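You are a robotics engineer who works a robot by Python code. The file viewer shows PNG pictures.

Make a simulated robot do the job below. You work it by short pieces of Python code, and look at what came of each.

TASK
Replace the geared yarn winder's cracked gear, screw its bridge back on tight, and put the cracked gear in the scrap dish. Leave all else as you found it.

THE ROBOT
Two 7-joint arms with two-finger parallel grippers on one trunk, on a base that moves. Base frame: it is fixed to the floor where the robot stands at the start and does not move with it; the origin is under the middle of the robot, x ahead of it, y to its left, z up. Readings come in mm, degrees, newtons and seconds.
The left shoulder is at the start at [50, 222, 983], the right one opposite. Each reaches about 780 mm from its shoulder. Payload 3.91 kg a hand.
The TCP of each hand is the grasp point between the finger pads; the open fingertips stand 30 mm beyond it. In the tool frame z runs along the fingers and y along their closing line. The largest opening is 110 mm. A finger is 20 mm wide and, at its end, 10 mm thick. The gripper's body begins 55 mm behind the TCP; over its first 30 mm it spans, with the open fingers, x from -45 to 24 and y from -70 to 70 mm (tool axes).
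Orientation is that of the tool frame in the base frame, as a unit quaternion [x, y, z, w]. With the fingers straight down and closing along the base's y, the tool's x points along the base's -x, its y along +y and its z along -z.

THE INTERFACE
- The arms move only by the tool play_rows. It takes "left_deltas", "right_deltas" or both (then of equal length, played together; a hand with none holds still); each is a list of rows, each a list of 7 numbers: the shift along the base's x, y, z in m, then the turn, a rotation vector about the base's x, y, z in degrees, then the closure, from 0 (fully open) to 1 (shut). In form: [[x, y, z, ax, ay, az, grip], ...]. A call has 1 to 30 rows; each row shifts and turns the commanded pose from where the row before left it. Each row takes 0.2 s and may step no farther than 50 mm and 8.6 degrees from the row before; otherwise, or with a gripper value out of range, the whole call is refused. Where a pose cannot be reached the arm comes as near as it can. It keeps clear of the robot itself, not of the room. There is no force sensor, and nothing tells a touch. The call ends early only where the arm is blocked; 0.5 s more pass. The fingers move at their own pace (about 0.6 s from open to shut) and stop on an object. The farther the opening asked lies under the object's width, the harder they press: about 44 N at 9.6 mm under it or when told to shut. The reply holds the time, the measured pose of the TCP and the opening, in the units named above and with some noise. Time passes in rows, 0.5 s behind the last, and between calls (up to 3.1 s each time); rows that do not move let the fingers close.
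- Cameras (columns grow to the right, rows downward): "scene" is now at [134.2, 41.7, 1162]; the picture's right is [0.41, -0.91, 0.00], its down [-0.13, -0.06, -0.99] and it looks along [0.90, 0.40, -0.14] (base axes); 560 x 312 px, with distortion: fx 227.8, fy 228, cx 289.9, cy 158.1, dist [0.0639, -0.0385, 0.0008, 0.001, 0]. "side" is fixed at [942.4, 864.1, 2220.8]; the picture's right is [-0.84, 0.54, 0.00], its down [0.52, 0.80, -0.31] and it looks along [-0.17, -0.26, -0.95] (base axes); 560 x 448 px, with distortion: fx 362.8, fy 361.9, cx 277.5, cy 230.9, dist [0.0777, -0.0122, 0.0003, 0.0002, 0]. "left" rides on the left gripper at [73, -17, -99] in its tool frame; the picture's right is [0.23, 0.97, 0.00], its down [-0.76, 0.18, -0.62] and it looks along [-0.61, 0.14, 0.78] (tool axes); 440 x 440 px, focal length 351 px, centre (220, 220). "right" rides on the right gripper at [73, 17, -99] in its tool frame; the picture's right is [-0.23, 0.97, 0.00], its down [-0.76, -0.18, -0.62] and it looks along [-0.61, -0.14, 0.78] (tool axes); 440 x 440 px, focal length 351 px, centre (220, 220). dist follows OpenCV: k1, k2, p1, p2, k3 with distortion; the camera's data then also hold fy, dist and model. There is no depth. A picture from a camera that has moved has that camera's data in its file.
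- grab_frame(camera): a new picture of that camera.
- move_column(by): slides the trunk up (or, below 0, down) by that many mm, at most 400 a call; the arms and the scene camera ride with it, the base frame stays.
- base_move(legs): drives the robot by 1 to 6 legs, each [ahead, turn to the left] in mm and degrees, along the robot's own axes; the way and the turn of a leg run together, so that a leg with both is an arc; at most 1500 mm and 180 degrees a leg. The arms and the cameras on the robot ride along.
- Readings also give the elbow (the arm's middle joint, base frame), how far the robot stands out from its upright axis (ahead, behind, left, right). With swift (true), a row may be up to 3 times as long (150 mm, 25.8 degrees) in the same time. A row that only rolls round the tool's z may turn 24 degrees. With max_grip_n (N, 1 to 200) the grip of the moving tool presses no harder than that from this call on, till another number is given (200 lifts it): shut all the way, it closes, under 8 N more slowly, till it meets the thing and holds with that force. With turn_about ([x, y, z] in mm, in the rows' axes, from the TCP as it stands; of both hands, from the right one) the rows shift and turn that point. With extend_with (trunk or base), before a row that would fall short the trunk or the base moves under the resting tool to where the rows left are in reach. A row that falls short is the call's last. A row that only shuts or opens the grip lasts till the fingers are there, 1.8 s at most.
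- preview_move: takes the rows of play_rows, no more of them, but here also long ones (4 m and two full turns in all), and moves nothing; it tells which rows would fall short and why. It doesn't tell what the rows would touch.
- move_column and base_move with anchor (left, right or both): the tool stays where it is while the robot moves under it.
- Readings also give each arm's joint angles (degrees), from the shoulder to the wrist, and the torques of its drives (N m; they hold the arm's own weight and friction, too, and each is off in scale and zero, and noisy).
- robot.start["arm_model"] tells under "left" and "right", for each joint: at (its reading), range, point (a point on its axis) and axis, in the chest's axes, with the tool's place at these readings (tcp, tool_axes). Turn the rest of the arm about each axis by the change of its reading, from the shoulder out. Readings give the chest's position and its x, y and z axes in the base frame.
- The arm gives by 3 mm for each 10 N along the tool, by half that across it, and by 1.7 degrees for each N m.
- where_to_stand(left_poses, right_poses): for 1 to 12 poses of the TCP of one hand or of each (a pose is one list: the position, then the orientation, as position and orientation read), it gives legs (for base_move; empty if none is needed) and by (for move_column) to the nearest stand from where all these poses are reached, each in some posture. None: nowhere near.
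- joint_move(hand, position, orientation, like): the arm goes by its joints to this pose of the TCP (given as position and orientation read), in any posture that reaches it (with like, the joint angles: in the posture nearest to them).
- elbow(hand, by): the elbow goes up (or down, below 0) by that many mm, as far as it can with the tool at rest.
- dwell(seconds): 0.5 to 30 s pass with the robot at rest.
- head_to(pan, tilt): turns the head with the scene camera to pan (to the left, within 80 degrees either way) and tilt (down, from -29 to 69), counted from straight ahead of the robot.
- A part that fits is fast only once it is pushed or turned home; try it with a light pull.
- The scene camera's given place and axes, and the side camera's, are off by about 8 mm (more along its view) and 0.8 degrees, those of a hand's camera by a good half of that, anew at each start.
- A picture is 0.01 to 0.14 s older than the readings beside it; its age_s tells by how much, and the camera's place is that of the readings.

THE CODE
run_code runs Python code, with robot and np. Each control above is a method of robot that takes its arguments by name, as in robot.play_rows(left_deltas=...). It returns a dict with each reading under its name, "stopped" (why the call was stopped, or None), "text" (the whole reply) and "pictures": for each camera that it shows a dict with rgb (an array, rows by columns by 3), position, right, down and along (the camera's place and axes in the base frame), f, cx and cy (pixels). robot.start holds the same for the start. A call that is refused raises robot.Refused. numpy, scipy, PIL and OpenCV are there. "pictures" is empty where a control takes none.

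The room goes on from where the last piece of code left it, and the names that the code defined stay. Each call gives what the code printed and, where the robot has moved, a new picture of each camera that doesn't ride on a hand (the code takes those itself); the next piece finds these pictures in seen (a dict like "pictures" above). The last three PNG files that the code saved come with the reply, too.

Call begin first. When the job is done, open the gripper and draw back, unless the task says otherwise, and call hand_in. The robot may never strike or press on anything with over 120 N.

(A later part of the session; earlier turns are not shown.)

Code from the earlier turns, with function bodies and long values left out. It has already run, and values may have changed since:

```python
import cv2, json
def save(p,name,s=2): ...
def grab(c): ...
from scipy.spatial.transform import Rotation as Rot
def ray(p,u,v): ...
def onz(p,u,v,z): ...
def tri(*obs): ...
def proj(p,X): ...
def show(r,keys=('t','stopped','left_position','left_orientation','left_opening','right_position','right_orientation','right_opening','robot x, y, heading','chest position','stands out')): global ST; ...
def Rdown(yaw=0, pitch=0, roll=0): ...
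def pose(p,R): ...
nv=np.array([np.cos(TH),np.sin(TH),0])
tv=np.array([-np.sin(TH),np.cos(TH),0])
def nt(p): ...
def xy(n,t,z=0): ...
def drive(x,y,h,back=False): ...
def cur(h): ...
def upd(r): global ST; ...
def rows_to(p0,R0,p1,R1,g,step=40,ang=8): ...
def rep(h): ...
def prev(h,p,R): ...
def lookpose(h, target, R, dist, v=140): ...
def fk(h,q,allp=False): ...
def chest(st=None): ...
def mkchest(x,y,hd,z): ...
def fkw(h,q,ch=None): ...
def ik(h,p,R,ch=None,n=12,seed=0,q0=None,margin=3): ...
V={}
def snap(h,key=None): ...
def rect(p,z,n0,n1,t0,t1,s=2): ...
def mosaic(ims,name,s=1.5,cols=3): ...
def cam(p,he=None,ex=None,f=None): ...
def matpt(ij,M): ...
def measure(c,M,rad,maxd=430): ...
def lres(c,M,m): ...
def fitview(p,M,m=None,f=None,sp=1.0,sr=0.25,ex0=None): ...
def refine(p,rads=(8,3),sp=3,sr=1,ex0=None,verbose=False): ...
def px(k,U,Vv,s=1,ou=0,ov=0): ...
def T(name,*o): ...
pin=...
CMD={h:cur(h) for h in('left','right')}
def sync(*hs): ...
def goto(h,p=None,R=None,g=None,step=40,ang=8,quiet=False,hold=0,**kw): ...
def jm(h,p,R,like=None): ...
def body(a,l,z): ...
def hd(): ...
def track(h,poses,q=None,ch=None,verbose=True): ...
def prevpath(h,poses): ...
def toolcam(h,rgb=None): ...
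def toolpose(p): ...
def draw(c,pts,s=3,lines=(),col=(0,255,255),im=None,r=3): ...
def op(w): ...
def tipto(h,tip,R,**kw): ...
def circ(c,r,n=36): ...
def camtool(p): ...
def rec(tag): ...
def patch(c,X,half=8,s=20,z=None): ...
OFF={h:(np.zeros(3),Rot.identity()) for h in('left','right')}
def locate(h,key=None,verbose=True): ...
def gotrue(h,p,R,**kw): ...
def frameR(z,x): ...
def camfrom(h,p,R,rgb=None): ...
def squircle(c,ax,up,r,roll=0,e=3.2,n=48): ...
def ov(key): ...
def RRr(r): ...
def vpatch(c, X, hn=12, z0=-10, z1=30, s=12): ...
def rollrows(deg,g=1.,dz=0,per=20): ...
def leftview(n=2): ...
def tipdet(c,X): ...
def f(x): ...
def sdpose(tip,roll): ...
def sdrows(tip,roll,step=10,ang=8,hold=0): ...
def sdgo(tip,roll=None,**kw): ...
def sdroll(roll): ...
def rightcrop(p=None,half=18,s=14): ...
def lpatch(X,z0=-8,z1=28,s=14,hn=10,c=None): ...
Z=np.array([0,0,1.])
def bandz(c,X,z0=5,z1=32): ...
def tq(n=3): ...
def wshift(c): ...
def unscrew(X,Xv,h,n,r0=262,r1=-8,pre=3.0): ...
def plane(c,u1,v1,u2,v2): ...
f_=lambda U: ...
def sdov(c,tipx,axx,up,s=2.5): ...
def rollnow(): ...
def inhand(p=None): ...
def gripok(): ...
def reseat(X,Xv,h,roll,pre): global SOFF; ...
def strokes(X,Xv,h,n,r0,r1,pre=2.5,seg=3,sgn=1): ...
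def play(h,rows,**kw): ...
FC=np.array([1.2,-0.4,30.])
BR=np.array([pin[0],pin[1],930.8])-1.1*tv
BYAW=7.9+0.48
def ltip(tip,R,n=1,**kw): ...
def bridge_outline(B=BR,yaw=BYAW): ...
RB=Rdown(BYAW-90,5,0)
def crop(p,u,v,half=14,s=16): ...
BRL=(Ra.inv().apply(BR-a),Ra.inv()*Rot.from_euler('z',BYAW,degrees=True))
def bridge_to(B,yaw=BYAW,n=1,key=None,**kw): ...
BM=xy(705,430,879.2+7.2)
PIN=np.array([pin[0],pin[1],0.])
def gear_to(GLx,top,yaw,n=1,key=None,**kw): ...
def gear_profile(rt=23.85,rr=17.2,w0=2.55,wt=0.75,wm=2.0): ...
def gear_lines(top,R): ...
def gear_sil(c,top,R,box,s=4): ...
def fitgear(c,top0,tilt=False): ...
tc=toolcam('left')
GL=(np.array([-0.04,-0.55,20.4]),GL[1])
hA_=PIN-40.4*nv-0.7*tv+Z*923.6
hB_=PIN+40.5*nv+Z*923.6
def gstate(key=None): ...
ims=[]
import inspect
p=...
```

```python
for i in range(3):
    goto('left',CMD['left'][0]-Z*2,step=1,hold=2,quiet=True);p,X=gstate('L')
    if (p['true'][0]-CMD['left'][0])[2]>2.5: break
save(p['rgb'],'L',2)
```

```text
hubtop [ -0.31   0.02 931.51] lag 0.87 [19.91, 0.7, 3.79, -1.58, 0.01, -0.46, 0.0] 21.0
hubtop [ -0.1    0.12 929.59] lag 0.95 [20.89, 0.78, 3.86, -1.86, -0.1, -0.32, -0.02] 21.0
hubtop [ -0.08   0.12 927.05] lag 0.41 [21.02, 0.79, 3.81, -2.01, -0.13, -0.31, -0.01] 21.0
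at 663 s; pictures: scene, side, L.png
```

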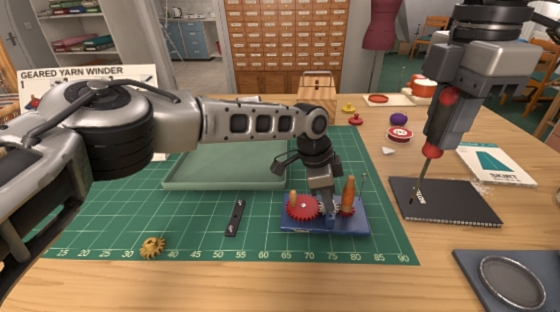

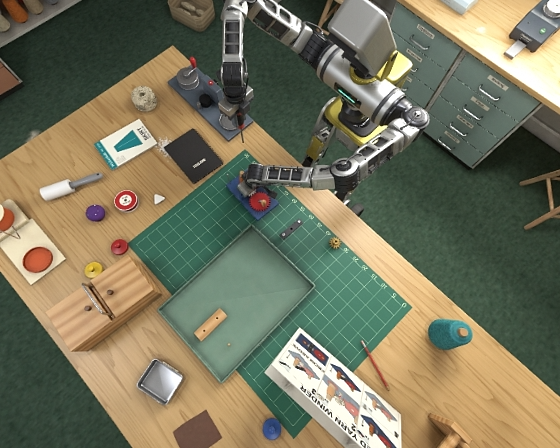

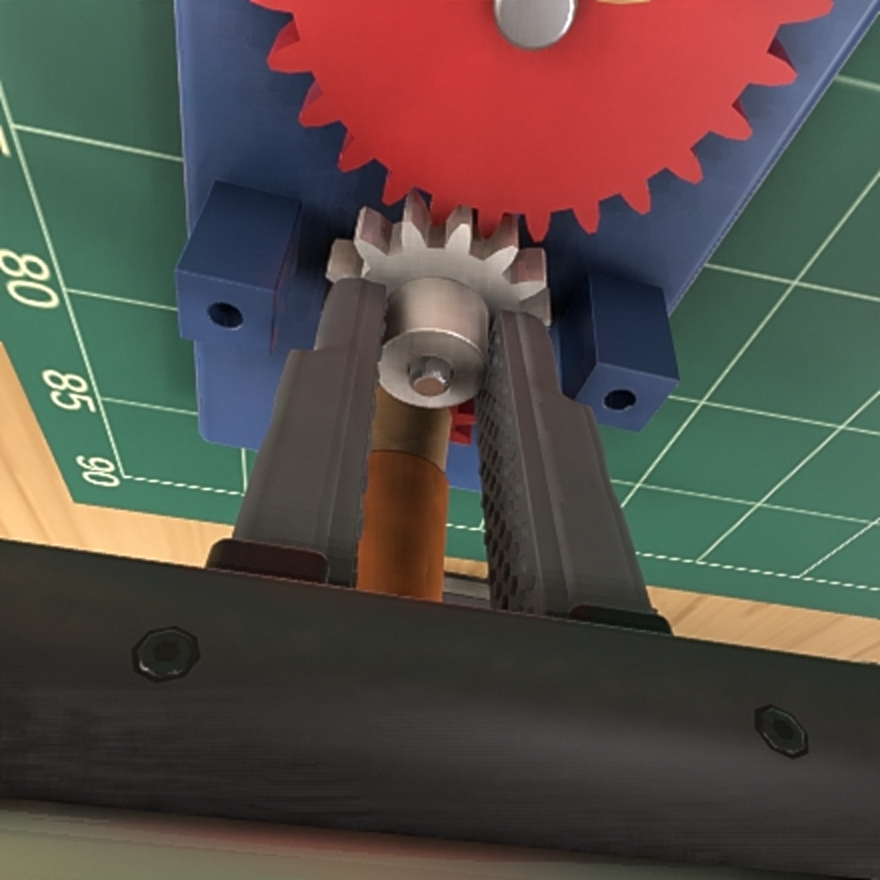

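```python
for dz in (2,2,1.5):
    goto('left',CMD['left'][0]-Z*dz,step=1,hold=2,quiet=True);p,X=gstate('L')
    if (p['true'][0]-CMD['left'][0])[2]>2.0: break
save(p['rgb'],'L',2)
```

```text
hubtop [ -0.01   0.08 925.21] lag 0.58 [21.13, 1.14, 3.82, -2.21, -0.2, -0.27, -0.02] 21.0
hubtop [ -0.22   0.08 923.05] lag 0.41 [19.81, 0.54, 3.56, -1.65, -0.06, -0.45, 0.0] 21.0
hubtop [ -0.25  -0.01 922.73] lag 1.6 [20.03, 0.34, 3.69, -0.64, 0.16, -0.27, 0.04] 21.0
at 666 s; pictures: scene, side, L.png
```

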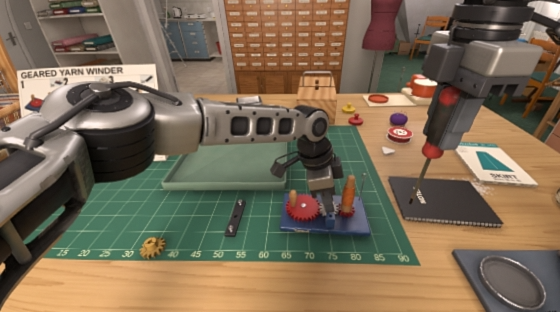

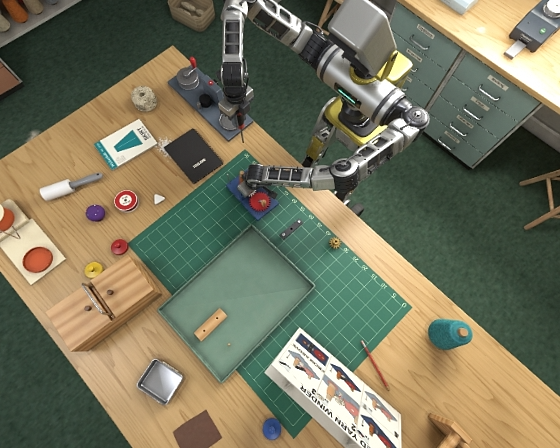

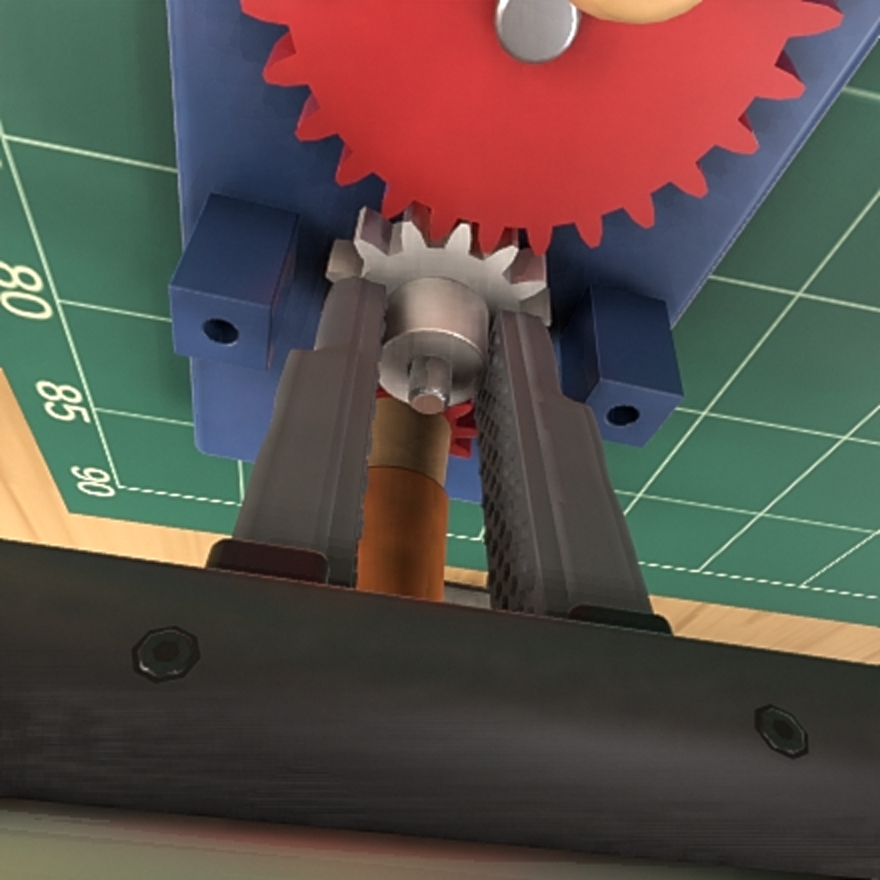

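```python
goto('left',CMD['left'][0]-Z*1.5,step=1,hold=2,quiet=True);p,X=gstate('L')
goto('left',CMD['left'][0]+Z*2.5,step=1,hold=2,quiet=True);p,X=gstate('L')
goto('left',g=op(33),hold=4)
goto('left',CMD['left'][0]+Z*25,step=5,hold=1,quiet=True)
goto('left',CMD['left'][0]+Z*35+tv*8,step=10,hold=2)
p=locate('left','Lg');save(p['rgb'],'L',2)
```

```text
hubtop [ -0.31  -0.03 922.71] lag 3.08 [16.98, 0.06, 3.01, -0.38, 0.13, -0.3, -0.02] 21.0
hubtop [ -0.42  -0.14 922.72] lag 0.6 [19.78, -0.1, 4.26, -1.02, 0.27, -0.37, -0.03] 21.0
left p [693.6 312.6 941.7] nt [729.98 214.3  941.7 ] z [ 0.03 -0.26 -0.97] y [ 0.99  0.15 -0.01] open 33.2 q [94.1, -1.2, -111.4, 58.9, 115.2, -62.3, -39.5]
   err [-1.43 -1.22 -0.14] [ 0.29 -0.12  0.24]
left p [ 693.2  322.4 1003.7] nt [ 730.93  224.06 1003.7 ] z [ 0.03 -0.26 -0.97] y [ 0.99  0.15 -0.01] open 33.2 q [99.6, 1.7, -107.0, 61.7, 116.3, -68.4, -38.4]
   err [-0.73  0.66  1.86] [ 0.28 -0.09  0.4 ]
left true nt [ 730.17  222.51 1004.  ] off [-1.27 -0.96  2.16] [ 0.76 -0.47  0.6 ] (117, 0.12)
at 672 s; pictures: scene, side, L.png
```

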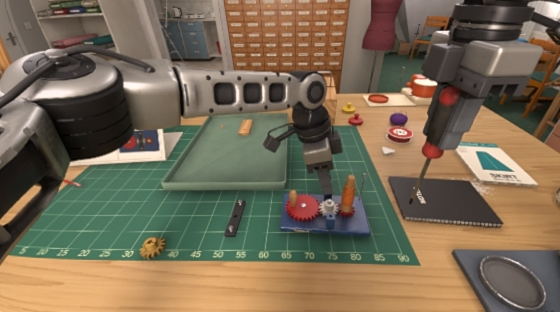

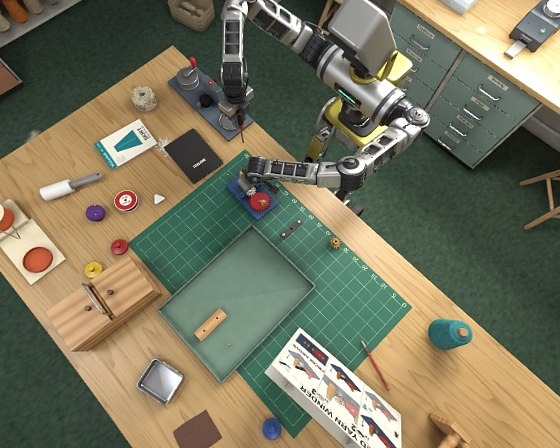

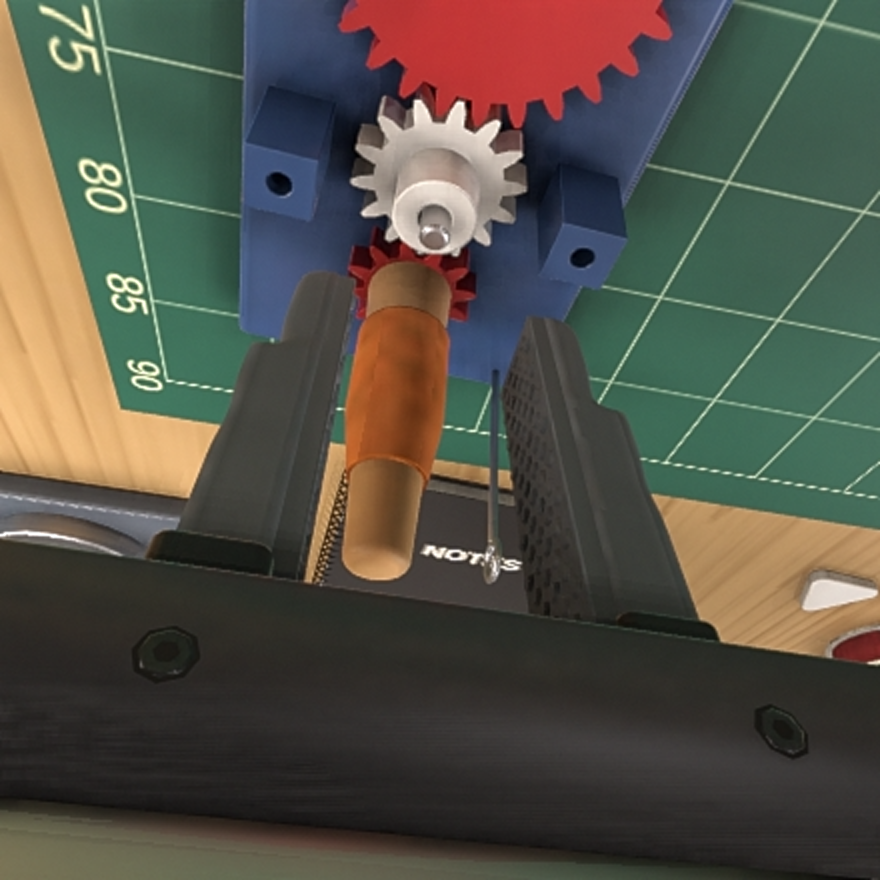

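```python
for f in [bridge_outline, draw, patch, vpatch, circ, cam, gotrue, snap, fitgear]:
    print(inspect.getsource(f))
print(nt(hA_),nt(hB_),nt(BR),nt(BM),BRL, RB.as_matrix(), FC)
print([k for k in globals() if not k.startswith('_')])
```

```text
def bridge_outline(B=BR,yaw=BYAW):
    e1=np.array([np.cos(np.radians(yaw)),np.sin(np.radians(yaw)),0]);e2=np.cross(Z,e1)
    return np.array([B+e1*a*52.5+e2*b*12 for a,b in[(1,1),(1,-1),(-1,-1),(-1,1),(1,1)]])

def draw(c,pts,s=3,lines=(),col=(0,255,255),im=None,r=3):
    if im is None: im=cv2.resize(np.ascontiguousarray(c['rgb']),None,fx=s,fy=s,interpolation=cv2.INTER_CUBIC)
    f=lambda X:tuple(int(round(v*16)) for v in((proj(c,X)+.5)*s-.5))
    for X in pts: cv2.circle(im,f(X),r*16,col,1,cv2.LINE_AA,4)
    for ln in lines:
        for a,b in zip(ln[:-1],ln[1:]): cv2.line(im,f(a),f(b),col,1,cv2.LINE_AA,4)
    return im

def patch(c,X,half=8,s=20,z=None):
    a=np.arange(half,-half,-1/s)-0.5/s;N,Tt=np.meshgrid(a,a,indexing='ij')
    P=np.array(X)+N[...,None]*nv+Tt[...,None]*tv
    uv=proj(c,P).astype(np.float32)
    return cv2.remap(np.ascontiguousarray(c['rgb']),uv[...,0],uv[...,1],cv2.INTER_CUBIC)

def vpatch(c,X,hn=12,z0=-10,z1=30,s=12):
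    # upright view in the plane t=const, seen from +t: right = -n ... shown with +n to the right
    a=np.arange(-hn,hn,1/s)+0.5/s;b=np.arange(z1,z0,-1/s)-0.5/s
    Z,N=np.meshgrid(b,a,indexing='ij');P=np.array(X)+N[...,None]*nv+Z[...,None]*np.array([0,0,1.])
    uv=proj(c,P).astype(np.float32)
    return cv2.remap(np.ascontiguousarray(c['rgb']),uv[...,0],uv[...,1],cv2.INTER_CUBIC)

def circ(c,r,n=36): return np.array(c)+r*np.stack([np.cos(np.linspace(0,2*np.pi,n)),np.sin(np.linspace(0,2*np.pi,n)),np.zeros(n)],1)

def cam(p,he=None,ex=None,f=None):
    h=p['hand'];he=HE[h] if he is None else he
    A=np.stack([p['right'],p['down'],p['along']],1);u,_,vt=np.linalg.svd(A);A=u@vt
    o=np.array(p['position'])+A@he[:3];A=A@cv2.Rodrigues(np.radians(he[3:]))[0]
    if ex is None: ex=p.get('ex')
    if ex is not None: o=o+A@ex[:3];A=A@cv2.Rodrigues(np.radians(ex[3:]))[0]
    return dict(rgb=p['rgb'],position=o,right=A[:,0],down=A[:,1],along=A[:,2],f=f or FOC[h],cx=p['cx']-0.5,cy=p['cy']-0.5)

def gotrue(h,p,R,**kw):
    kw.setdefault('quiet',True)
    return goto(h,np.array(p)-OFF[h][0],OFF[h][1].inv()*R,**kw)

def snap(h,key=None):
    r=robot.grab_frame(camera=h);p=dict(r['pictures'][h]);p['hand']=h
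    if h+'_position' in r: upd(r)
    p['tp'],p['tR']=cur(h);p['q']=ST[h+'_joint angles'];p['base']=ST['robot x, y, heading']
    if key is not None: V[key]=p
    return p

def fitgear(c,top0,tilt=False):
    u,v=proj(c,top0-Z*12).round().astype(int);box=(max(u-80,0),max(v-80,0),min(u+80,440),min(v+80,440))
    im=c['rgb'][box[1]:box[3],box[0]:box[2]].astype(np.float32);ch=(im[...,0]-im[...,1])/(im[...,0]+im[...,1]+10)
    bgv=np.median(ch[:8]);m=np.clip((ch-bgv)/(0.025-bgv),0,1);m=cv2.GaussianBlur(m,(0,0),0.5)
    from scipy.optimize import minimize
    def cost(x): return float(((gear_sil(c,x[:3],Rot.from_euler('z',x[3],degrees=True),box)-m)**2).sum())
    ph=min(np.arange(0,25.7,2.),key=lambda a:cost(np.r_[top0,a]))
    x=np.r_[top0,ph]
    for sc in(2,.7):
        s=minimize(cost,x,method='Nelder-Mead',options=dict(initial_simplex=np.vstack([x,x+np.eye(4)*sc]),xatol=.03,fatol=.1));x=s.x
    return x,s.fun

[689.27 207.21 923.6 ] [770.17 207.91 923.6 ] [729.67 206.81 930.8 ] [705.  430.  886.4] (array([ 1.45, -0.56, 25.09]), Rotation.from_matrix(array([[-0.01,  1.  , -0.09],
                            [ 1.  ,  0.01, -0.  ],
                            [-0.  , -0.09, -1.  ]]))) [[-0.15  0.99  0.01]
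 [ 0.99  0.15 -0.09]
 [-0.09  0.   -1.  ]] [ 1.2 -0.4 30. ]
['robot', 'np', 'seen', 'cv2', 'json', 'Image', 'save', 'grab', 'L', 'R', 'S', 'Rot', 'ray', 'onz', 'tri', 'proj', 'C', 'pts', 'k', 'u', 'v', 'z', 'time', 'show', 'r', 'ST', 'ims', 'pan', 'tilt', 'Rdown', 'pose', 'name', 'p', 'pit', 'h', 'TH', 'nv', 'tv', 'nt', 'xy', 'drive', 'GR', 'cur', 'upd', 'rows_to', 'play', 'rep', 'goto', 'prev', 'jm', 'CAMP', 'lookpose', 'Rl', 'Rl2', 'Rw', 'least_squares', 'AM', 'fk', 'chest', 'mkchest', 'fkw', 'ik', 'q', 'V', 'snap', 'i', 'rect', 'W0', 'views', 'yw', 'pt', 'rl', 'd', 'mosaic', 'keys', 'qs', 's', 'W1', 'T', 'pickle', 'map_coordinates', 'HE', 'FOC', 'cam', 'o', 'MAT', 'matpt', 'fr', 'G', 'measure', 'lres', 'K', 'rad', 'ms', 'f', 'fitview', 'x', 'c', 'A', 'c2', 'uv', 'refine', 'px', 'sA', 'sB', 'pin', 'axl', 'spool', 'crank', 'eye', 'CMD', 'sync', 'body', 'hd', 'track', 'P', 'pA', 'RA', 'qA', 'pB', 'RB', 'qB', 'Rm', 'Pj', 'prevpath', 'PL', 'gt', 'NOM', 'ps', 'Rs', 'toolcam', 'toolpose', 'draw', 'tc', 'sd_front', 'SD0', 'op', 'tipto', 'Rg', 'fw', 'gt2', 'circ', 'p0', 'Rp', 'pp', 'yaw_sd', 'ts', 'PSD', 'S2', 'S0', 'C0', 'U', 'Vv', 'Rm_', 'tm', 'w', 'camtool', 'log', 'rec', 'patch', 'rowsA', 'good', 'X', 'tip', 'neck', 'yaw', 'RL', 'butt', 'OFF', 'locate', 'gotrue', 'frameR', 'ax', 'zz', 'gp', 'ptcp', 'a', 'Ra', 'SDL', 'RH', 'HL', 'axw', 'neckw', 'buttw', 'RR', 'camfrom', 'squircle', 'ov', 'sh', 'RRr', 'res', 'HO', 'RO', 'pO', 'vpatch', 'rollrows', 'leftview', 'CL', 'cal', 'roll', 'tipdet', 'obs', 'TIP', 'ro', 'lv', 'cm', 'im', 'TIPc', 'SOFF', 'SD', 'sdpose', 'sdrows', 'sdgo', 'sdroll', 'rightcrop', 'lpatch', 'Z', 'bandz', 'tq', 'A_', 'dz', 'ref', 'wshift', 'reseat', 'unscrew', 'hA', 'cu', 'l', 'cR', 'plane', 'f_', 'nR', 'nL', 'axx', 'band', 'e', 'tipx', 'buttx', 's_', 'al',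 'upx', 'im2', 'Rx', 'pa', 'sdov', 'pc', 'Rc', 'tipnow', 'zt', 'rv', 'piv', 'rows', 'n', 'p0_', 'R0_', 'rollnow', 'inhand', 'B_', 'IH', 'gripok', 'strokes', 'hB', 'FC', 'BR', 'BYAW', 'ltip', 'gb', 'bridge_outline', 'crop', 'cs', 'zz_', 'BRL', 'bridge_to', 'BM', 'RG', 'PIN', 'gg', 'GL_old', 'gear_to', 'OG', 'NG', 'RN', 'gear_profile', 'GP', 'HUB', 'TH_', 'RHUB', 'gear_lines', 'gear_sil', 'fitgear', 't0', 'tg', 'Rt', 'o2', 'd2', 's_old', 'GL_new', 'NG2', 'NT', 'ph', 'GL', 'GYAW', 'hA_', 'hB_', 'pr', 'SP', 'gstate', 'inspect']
at 672 s; pictures: none, as the robot has not moved
```

```python
c=cam(V['Lg'])
ps=[]
for X,r_ in((hA_,3),(pin,3),(hB_,3)):
    im=patch(c,X,10,16);cv2.circle(im,(160,160),int(r_*16),(0,255,255),1);ps.append(im)
save(np.hstack(ps),'M',1)
goto('left',CMD['left'][0]+Z*40+tv*40,step=20,quiet=True)
tipB=BM-0.2*tv-Z*5.5
goto('left',tipB+Z*130-RB.apply(FC),RB,g=0,step=30,hold=1,quiet=True)
p=ltip(tipB+Z*50,RB,n=2,step=25)
c=cam(p);save(draw(c,[BM],2,[bridge_outline(BM)]),'L',1)
```

```text
left tip err nt [-2.65  1.07 -0.34] rot [ 0.08  0.31 -0.24] (131, 0.13)
left tip err nt [ 0.11 -0.54 -0.34] rot [ 0.1   0.35 -0.3 ] (123, 0.18)
at 677 s; pictures: scene, side, M.png, L.png
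```

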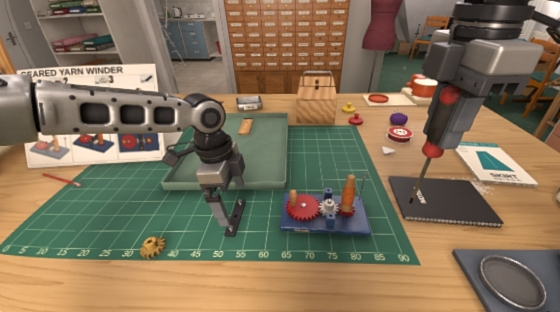

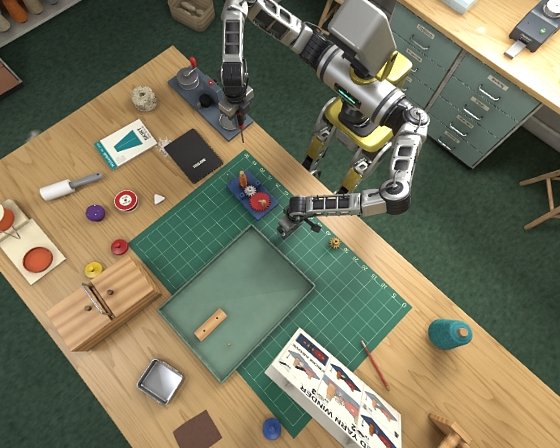

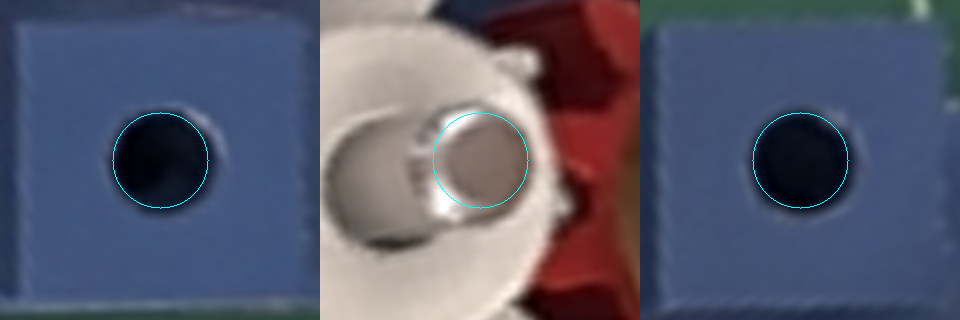

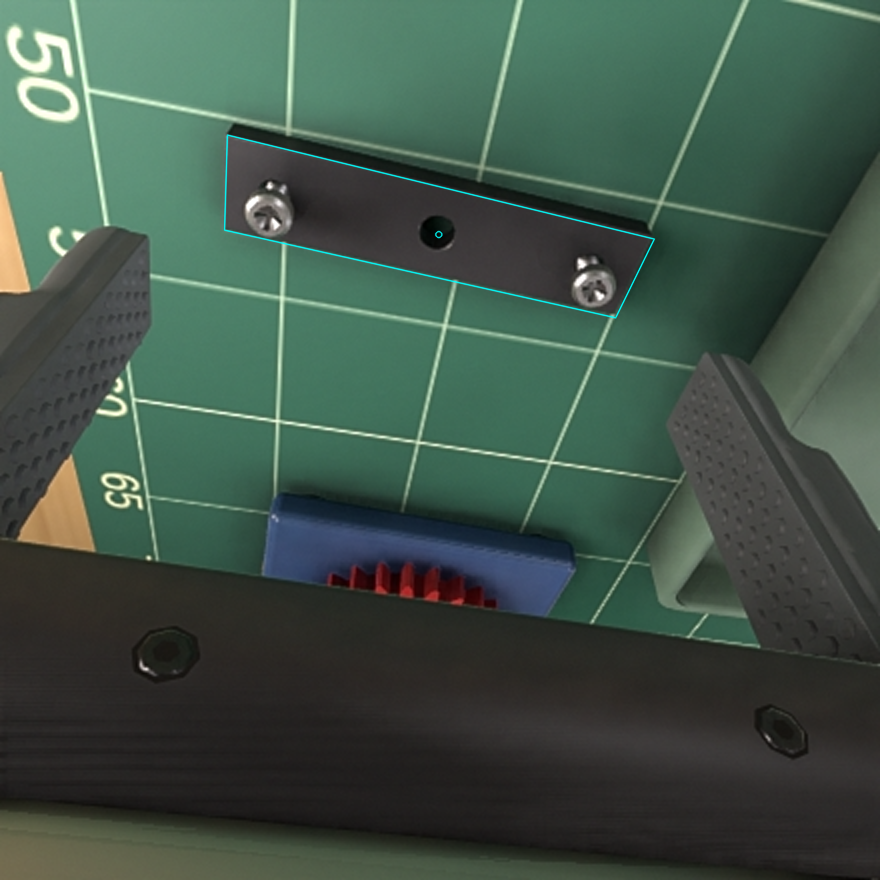

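```python
p=ltip(tipB+Z*18,RB,n=2,step=10)
p=ltip(tipB+Z*9,RB,n=1,step=3)
c=cam(p)
save(draw(c,[BM],2,[bridge_outline(BM)]),'L',1)
save(patch(c,BM,62,7)[7*0:, 7*42:7*82].transpose(1,0,2).copy(),'M',1)
```

```text
left tip err nt [-0.49  0.65 -0.97] rot [-0.47 -0.12  0.29] (106, 0.12)
left tip err nt [ 0.73 -0.23  0.11] rot [ 0.02 -0.04 -0.24] (107, 0.17)
left tip err nt [-1.3  -0.48  0.84] rot [ 0.03 -0.06 -0.23] (105, 0.13)
at 680 s; pictures: scene, side, L.png, M.png
```

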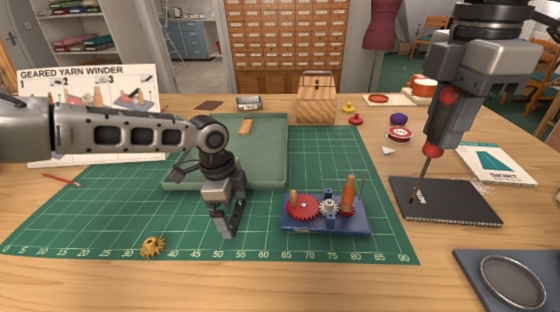

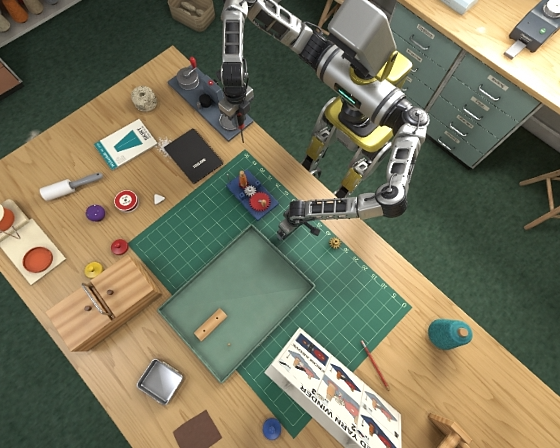

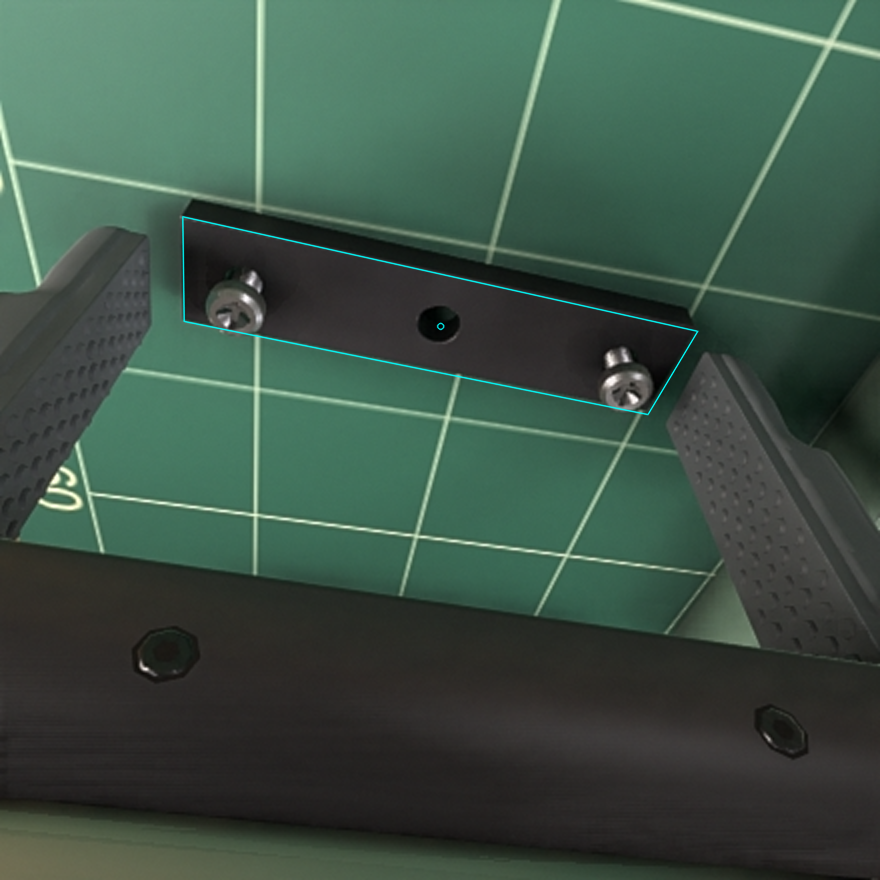

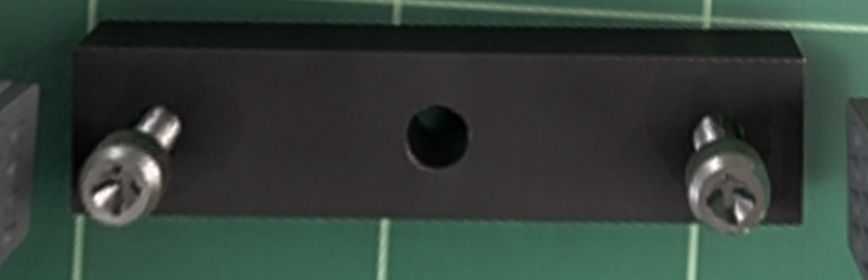

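```python
BM2=BM-0.5*nv+0.6*tv;tipB=BM2-0.2*tv-Z*5.5
p=ltip(tipB+Z*9,RB,n=1,step=3)
p=ltip(tipB+Z*3,RB,n=1,step=2)
p=ltip(tipB+Z*0.3,RB,n=1,step=1.5)
c=cam(p)
save(draw(c,[BM2],2,[bridge_outline(BM2)]),'L',1)
```

```text
left tip err nt [ 0.16  0.09 -0.01] rot [ 0.04 -0.06  0.32] (101, 0.11)
left tip err nt [ 0.37  0.1  -0.08] rot [ 0.07 -0.14  0.32] (93, 0.29)
left tip err nt [-0.68  0.   -0.59] rot [ 0.1  -0.15 -0.17] (89, 0.29)
at 683 s; pictures: scene, side, L.png
```

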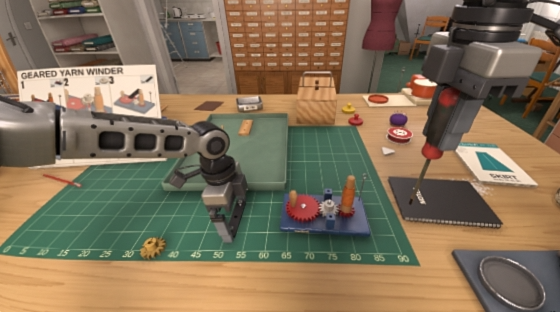

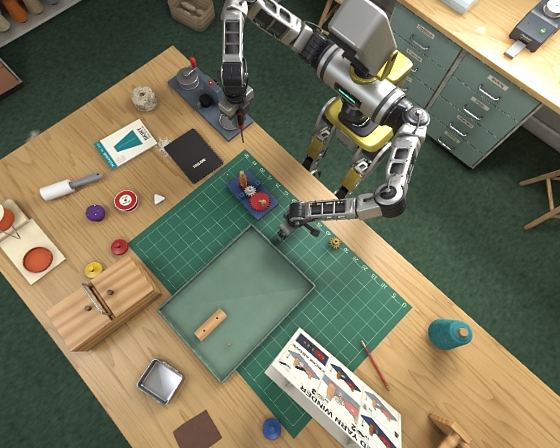

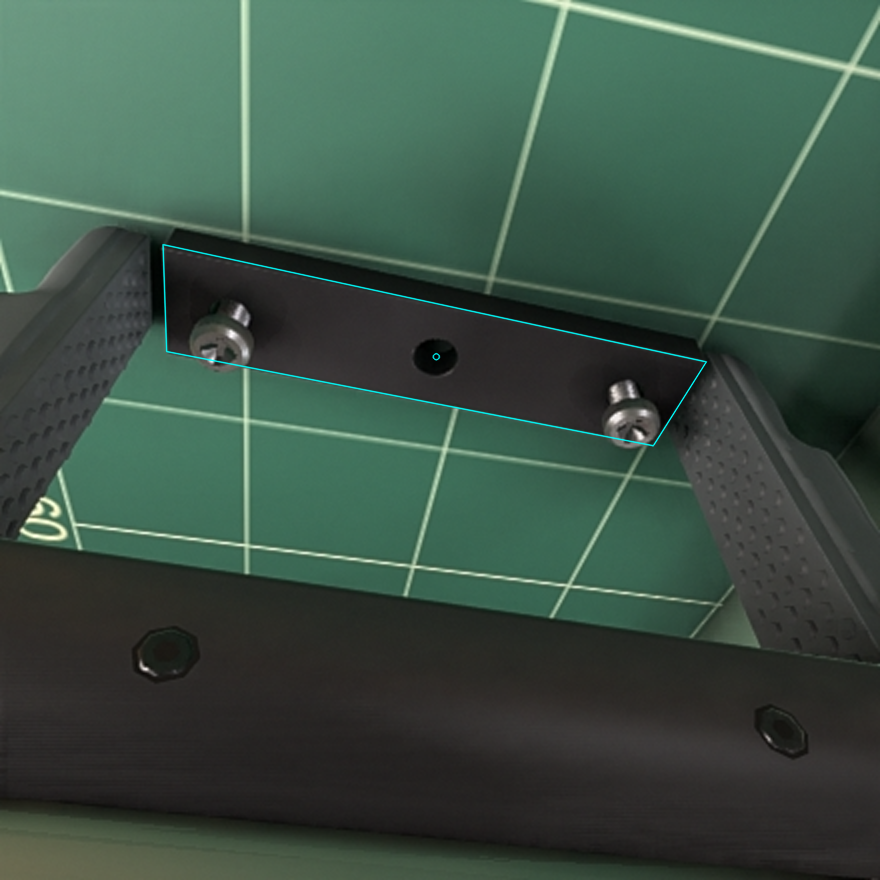

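```python
goto('left',CMD['left'][0]+0.5*nv+Z*0.2,step=1,quiet=True)
goto('left',g=op(92),hold=8,max_grip_n=22)
p=locate('left','Bg');c=cam(p)
def bpatch(c,B,yaw=BYAW,s=7,hn=62,ht=20):
    e1=np.array([np.cos(np.radians(yaw)),np.sin(np.radians(yaw)),0]);e2=np.cross(Z,e1)
    a=np.arange(-hn,hn,1/s)+.5/s;b=np.arange(ht,-ht,-1/s)-.5/s
    B_,A_=np.meshgrid(b,a,indexing='ij');P=np.array(B)+A_[...,None]*e1+B_[...,None]*e2
    uv=proj(c,P).astype(np.float32);im=cv2.remap(np.ascontiguousarray(c['rgb']),uv[...,0],uv[...,1],cv2.INTER_CUBIC)
    im=(255*(im/255.)**0.6).astype(np.uint8)
    f=lambda x,y:(int(round((x+hn)*s)),int(round((ht-y)*s)))
    cv2.rectangle(im,f(-52.3,12),f(52.3,-12),(0,255,255),1);cv2.circle(im,f(0,0),int(4.5*s),(0,255,255),1)
    for x in(-40.45,40.45): cv2.circle(im,f(x,0),2,(255,255,0),1)
    return im
save(bpatch(c,BM2),'M',1);save(p['rgb'],'L',2)
```

```text
left p [641.6 524.6 911. ] nt [707.61 431.44 911.  ] z [ 0.01 -0.09 -1.  ] y [ 0.99  0.14 -0.01] open 104.0 q [97.3, 28.7, -118.6, 82.2, 105.1, -62.9, -45.7]
   err [-2.13 -0.62  0.96] [0.28 0.17 0.31]
left true nt [705.38 431.89 911.09] off [-4.41 -0.48  1.05] [0.61 0.09 0.33] (88, 0.22)
at 686 s; pictures: scene, side, M.png, L.png
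```

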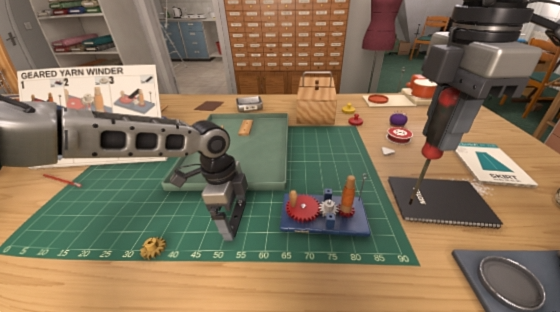

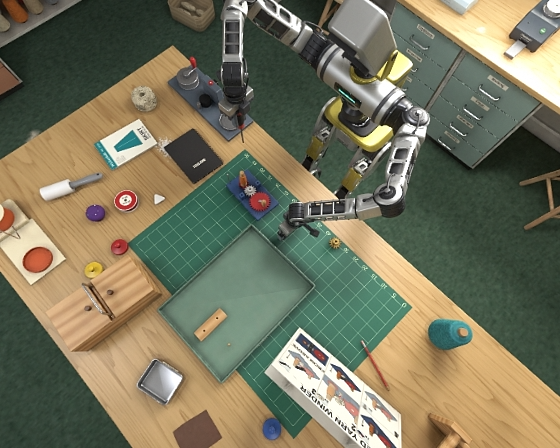

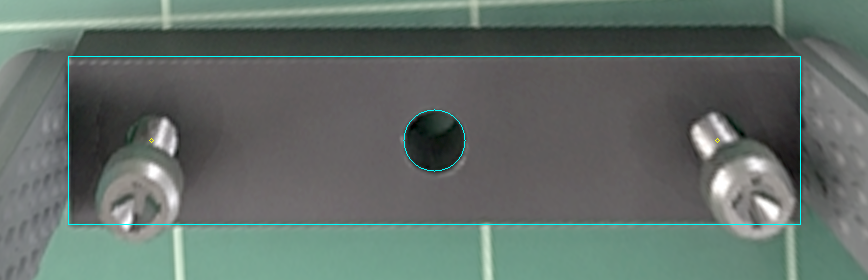

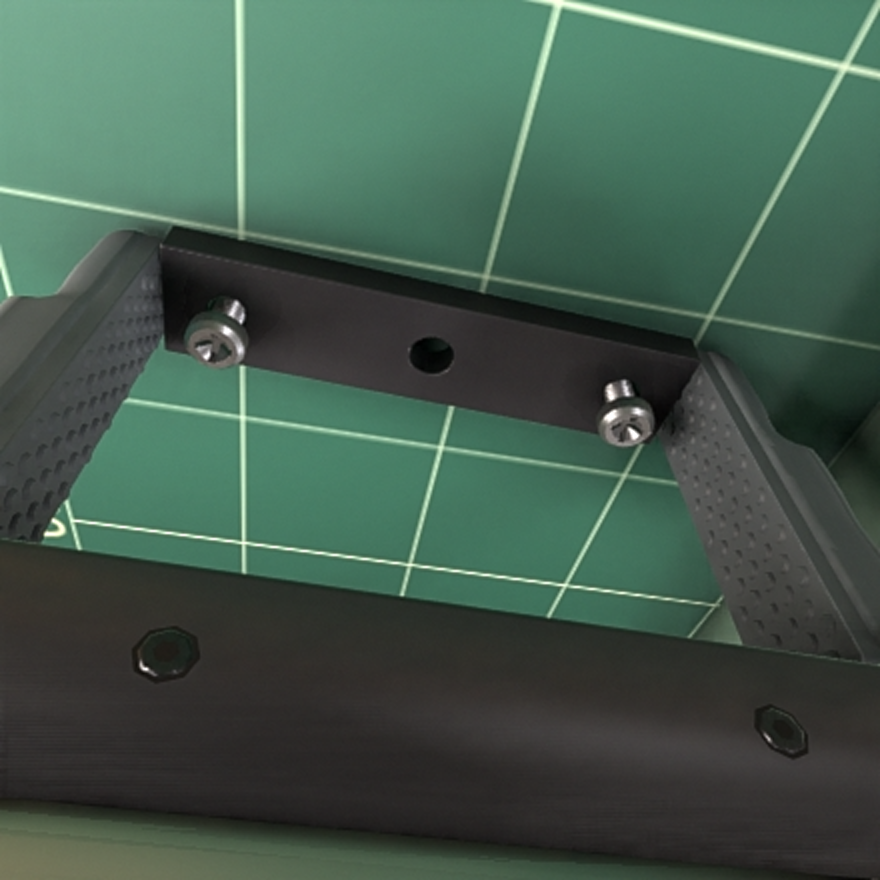

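```python
a,Ra=V['Bg']['true'];B=BM2-0.4*tv
BRL=(Ra.inv().apply(B-a),Ra.inv()*Rot.from_euler('z',BYAW+0.3,degrees=True));print(BRL[0])
goto('left',CMD['left'][0]+Z*16,step=2,hold=1,quiet=True)
p=locate('left');a,Ra=p['true'];save(bpatch(cam(p),a+Ra.apply(BRL[0])),'M',1)
goto('left',CMD['left'][0]+Z*95,step=12,hold=1,quiet=True)
BT=np.r_[((hA_+hB_)/2)[:2]*0.5+pin[:2]*0.5,930.8];print(nt(BT))
p=bridge_to(BT+Z*66+tv*40,step=14)
p=bridge_to(BT+Z*50,step=8)
c=cam(p);a,Ra=p['true'];Bn=a+Ra.apply(BRL[0])
save(draw(c,[Bn,hA_,hB_,pin],2,[bridge_outline(Bn)]),'L',1)
```

```text
[ 0.45 -0.74 24.75]
left true nt [706.19 432.31 926.76] off [-3.66  0.06  0.72] [0.56 0.14 0.3 ] (103, 0.11)
[729.7  207.73 930.8 ]
bridge err nt [ 1.42 -0.92  0.19] rot [-0.01 -0.45 -0.15] (130, 0.17) 22.63 104.0
bridge err nt [ 1.05 -1.32  0.37] rot [ 0.06 -0.   -0.01] (88, 0.1) 21.79 104.0
at 695 s; pictures: scene, side, M.png, L.png
```

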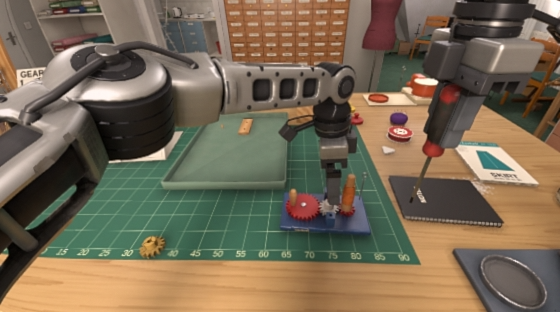

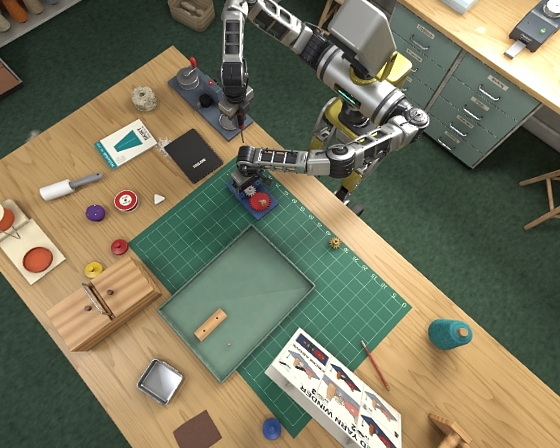

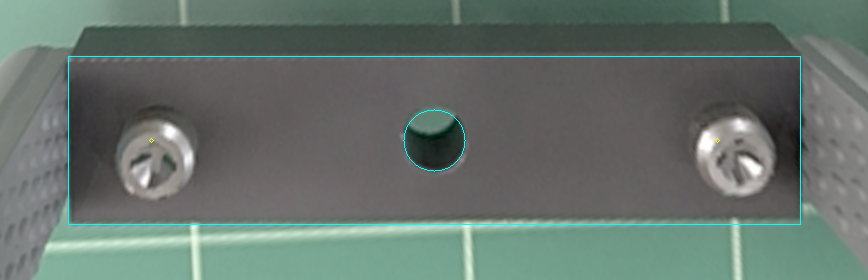

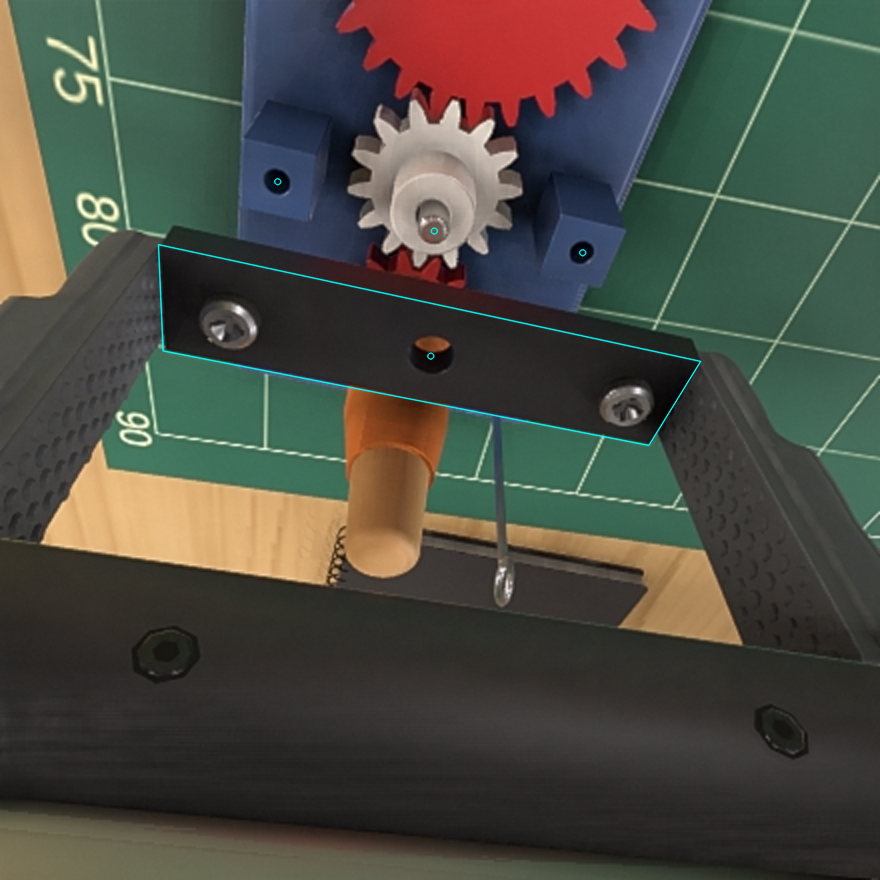

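```python
p=bridge_to(BT+Z*25,step=6,n=2)
c=cam(p);a,Ra=p['true'];Bn=a+Ra.apply(BRL[0])
save(np.vstack([bpatch(c,Bn),bpatch(c,Bn+Z*4.0)]),'M',1)
save(draw(c,[Bn,hA_,hB_,pin],2,[bridge_outline(Bn)]),'L',1)
```

```text
bridge err nt [-1.21 -1.23 -1.07] rot [ 0.02  0.14 -0.16] (84, 0.12) 23.18 104.0
bridge err nt [0.76 1.06 0.6 ] rot [0.03 0.14 0.41] (88, 0.12) 22.92 104.0
at 697 s; pictures: scene, side, M.png, L.png
```

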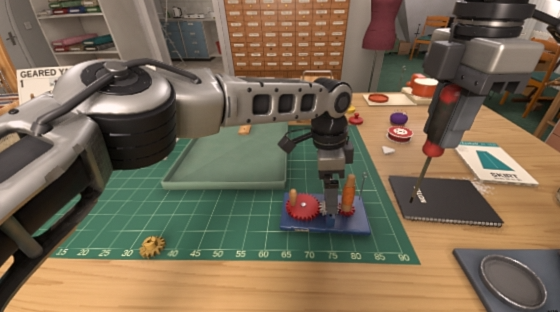

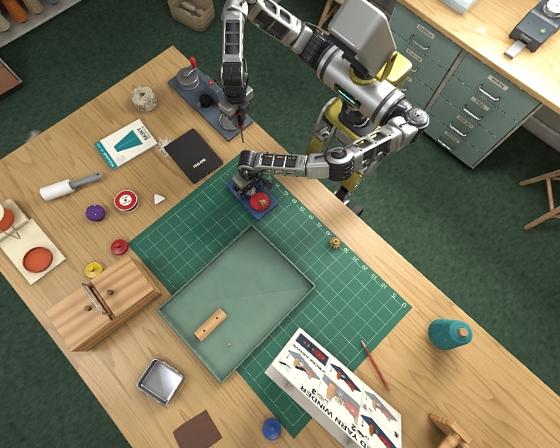

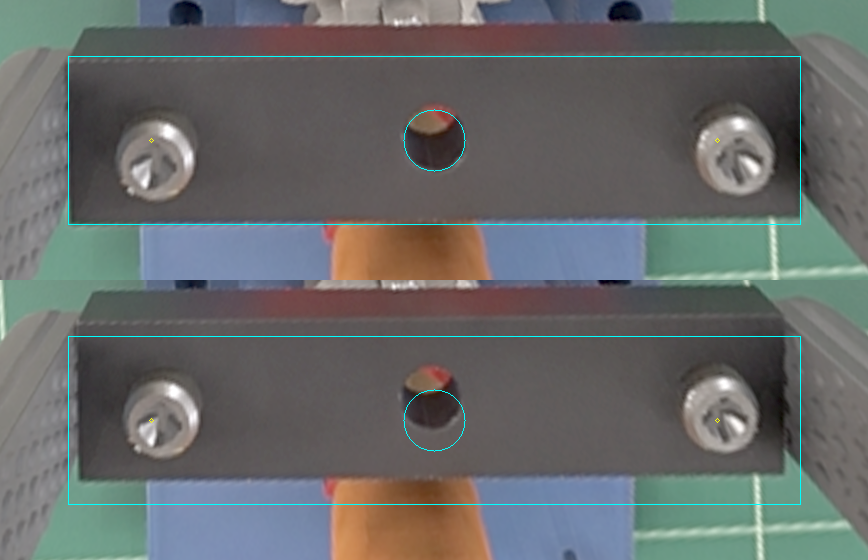

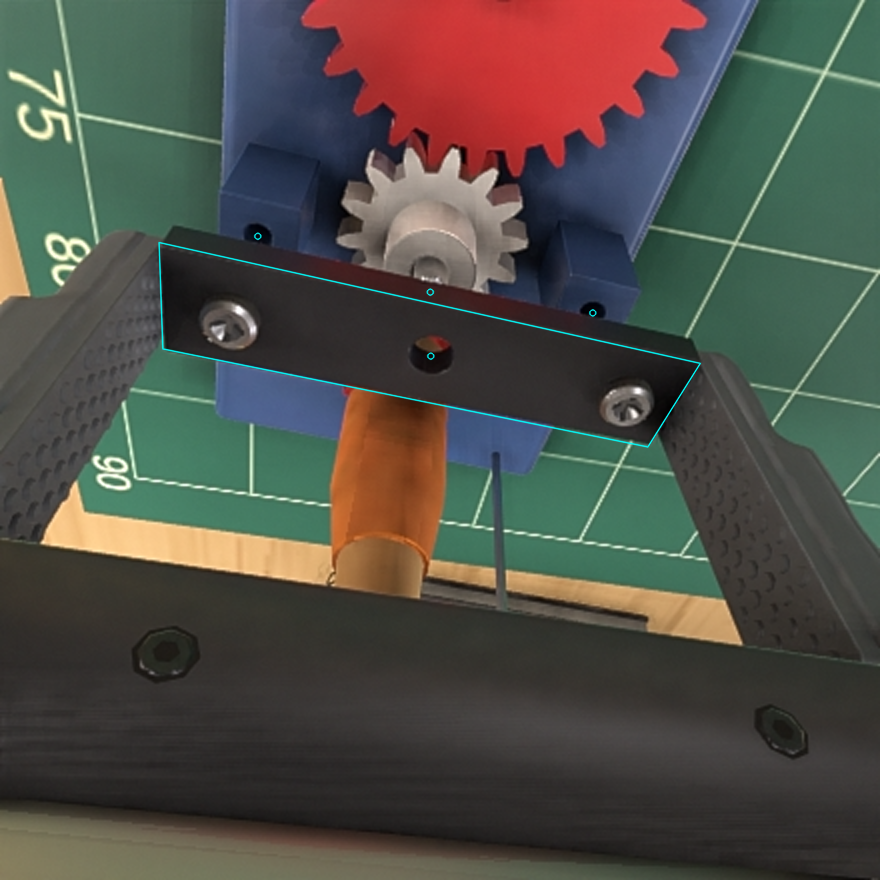

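```python
def bstate(key=None):
    p=locate('left',key,verbose=False);a,Ra=p['true'];X=a+Ra.apply(BRL[0]);er=((Ra*BRL[1])*Rot.from_euler('z',-BYAW,degrees=True)).as_rotvec(degrees=True)
    print('bridge',nt(X-BT).round(2),'rot',nt(er).round(2),'lag',(a-CMD['left'][0])[2].round(2),ST['left_joint torques'],ST['left_opening']);return p,X,er
def bnudge(tgt,gain=0.6,dz=None,rg=0.5,step=2):
    global p,X,er
    e=np.array(tgt)-X;d=e*gain
    d[2]=e[2] if dz is None else dz
    goto('left',CMD['left'][0]+d,Rot.from_rotvec(-er*rg,degrees=True)*CMD['left'][1],step=step,hold=2,quiet=True);p,X,er=bstate('L')
p,X,er=bstate()
BT2=BT-0.3*nv
bnudge(BT2+Z*16);bnudge(BT2+Z*12);bnudge(BT2+Z*10)
c=cam(p);save(draw(c,[X,hA_,hB_,pin],2,[bridge_outline(X)]),'L',1)
```

```text
bridge [ 0.76  1.06 25.6 ] rot [0.04 0.14 0.41] lag 0.84 [22.92, 0.55, 4.56, -2.59, -0.01, 0.08, -0.01] 104.0
bridge [ 0.17 -0.06 14.86] rot [0.01 0.17 0.36] lag -0.29 [22.19, 0.24, 4.5, -2.77, -0.03, 0.12, -0.02] 104.0
bridge [ 0.44  0.24 11.94] rot [ 0.03  0.21 -0.14] lag -0.31 [22.97, 0.36, 4.53, -2.45, 0.01, 0.06, -0.03] 104.0
bridge [ 0.25 -0.07  9.22] rot [ 0.04 -0.3  -0.19] lag -1.13 [23.0, 0.93, 4.65, -2.88, 0.0, 0.03, -0.04] 104.0
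at 700 s; pictures: scene, side, L.png
```

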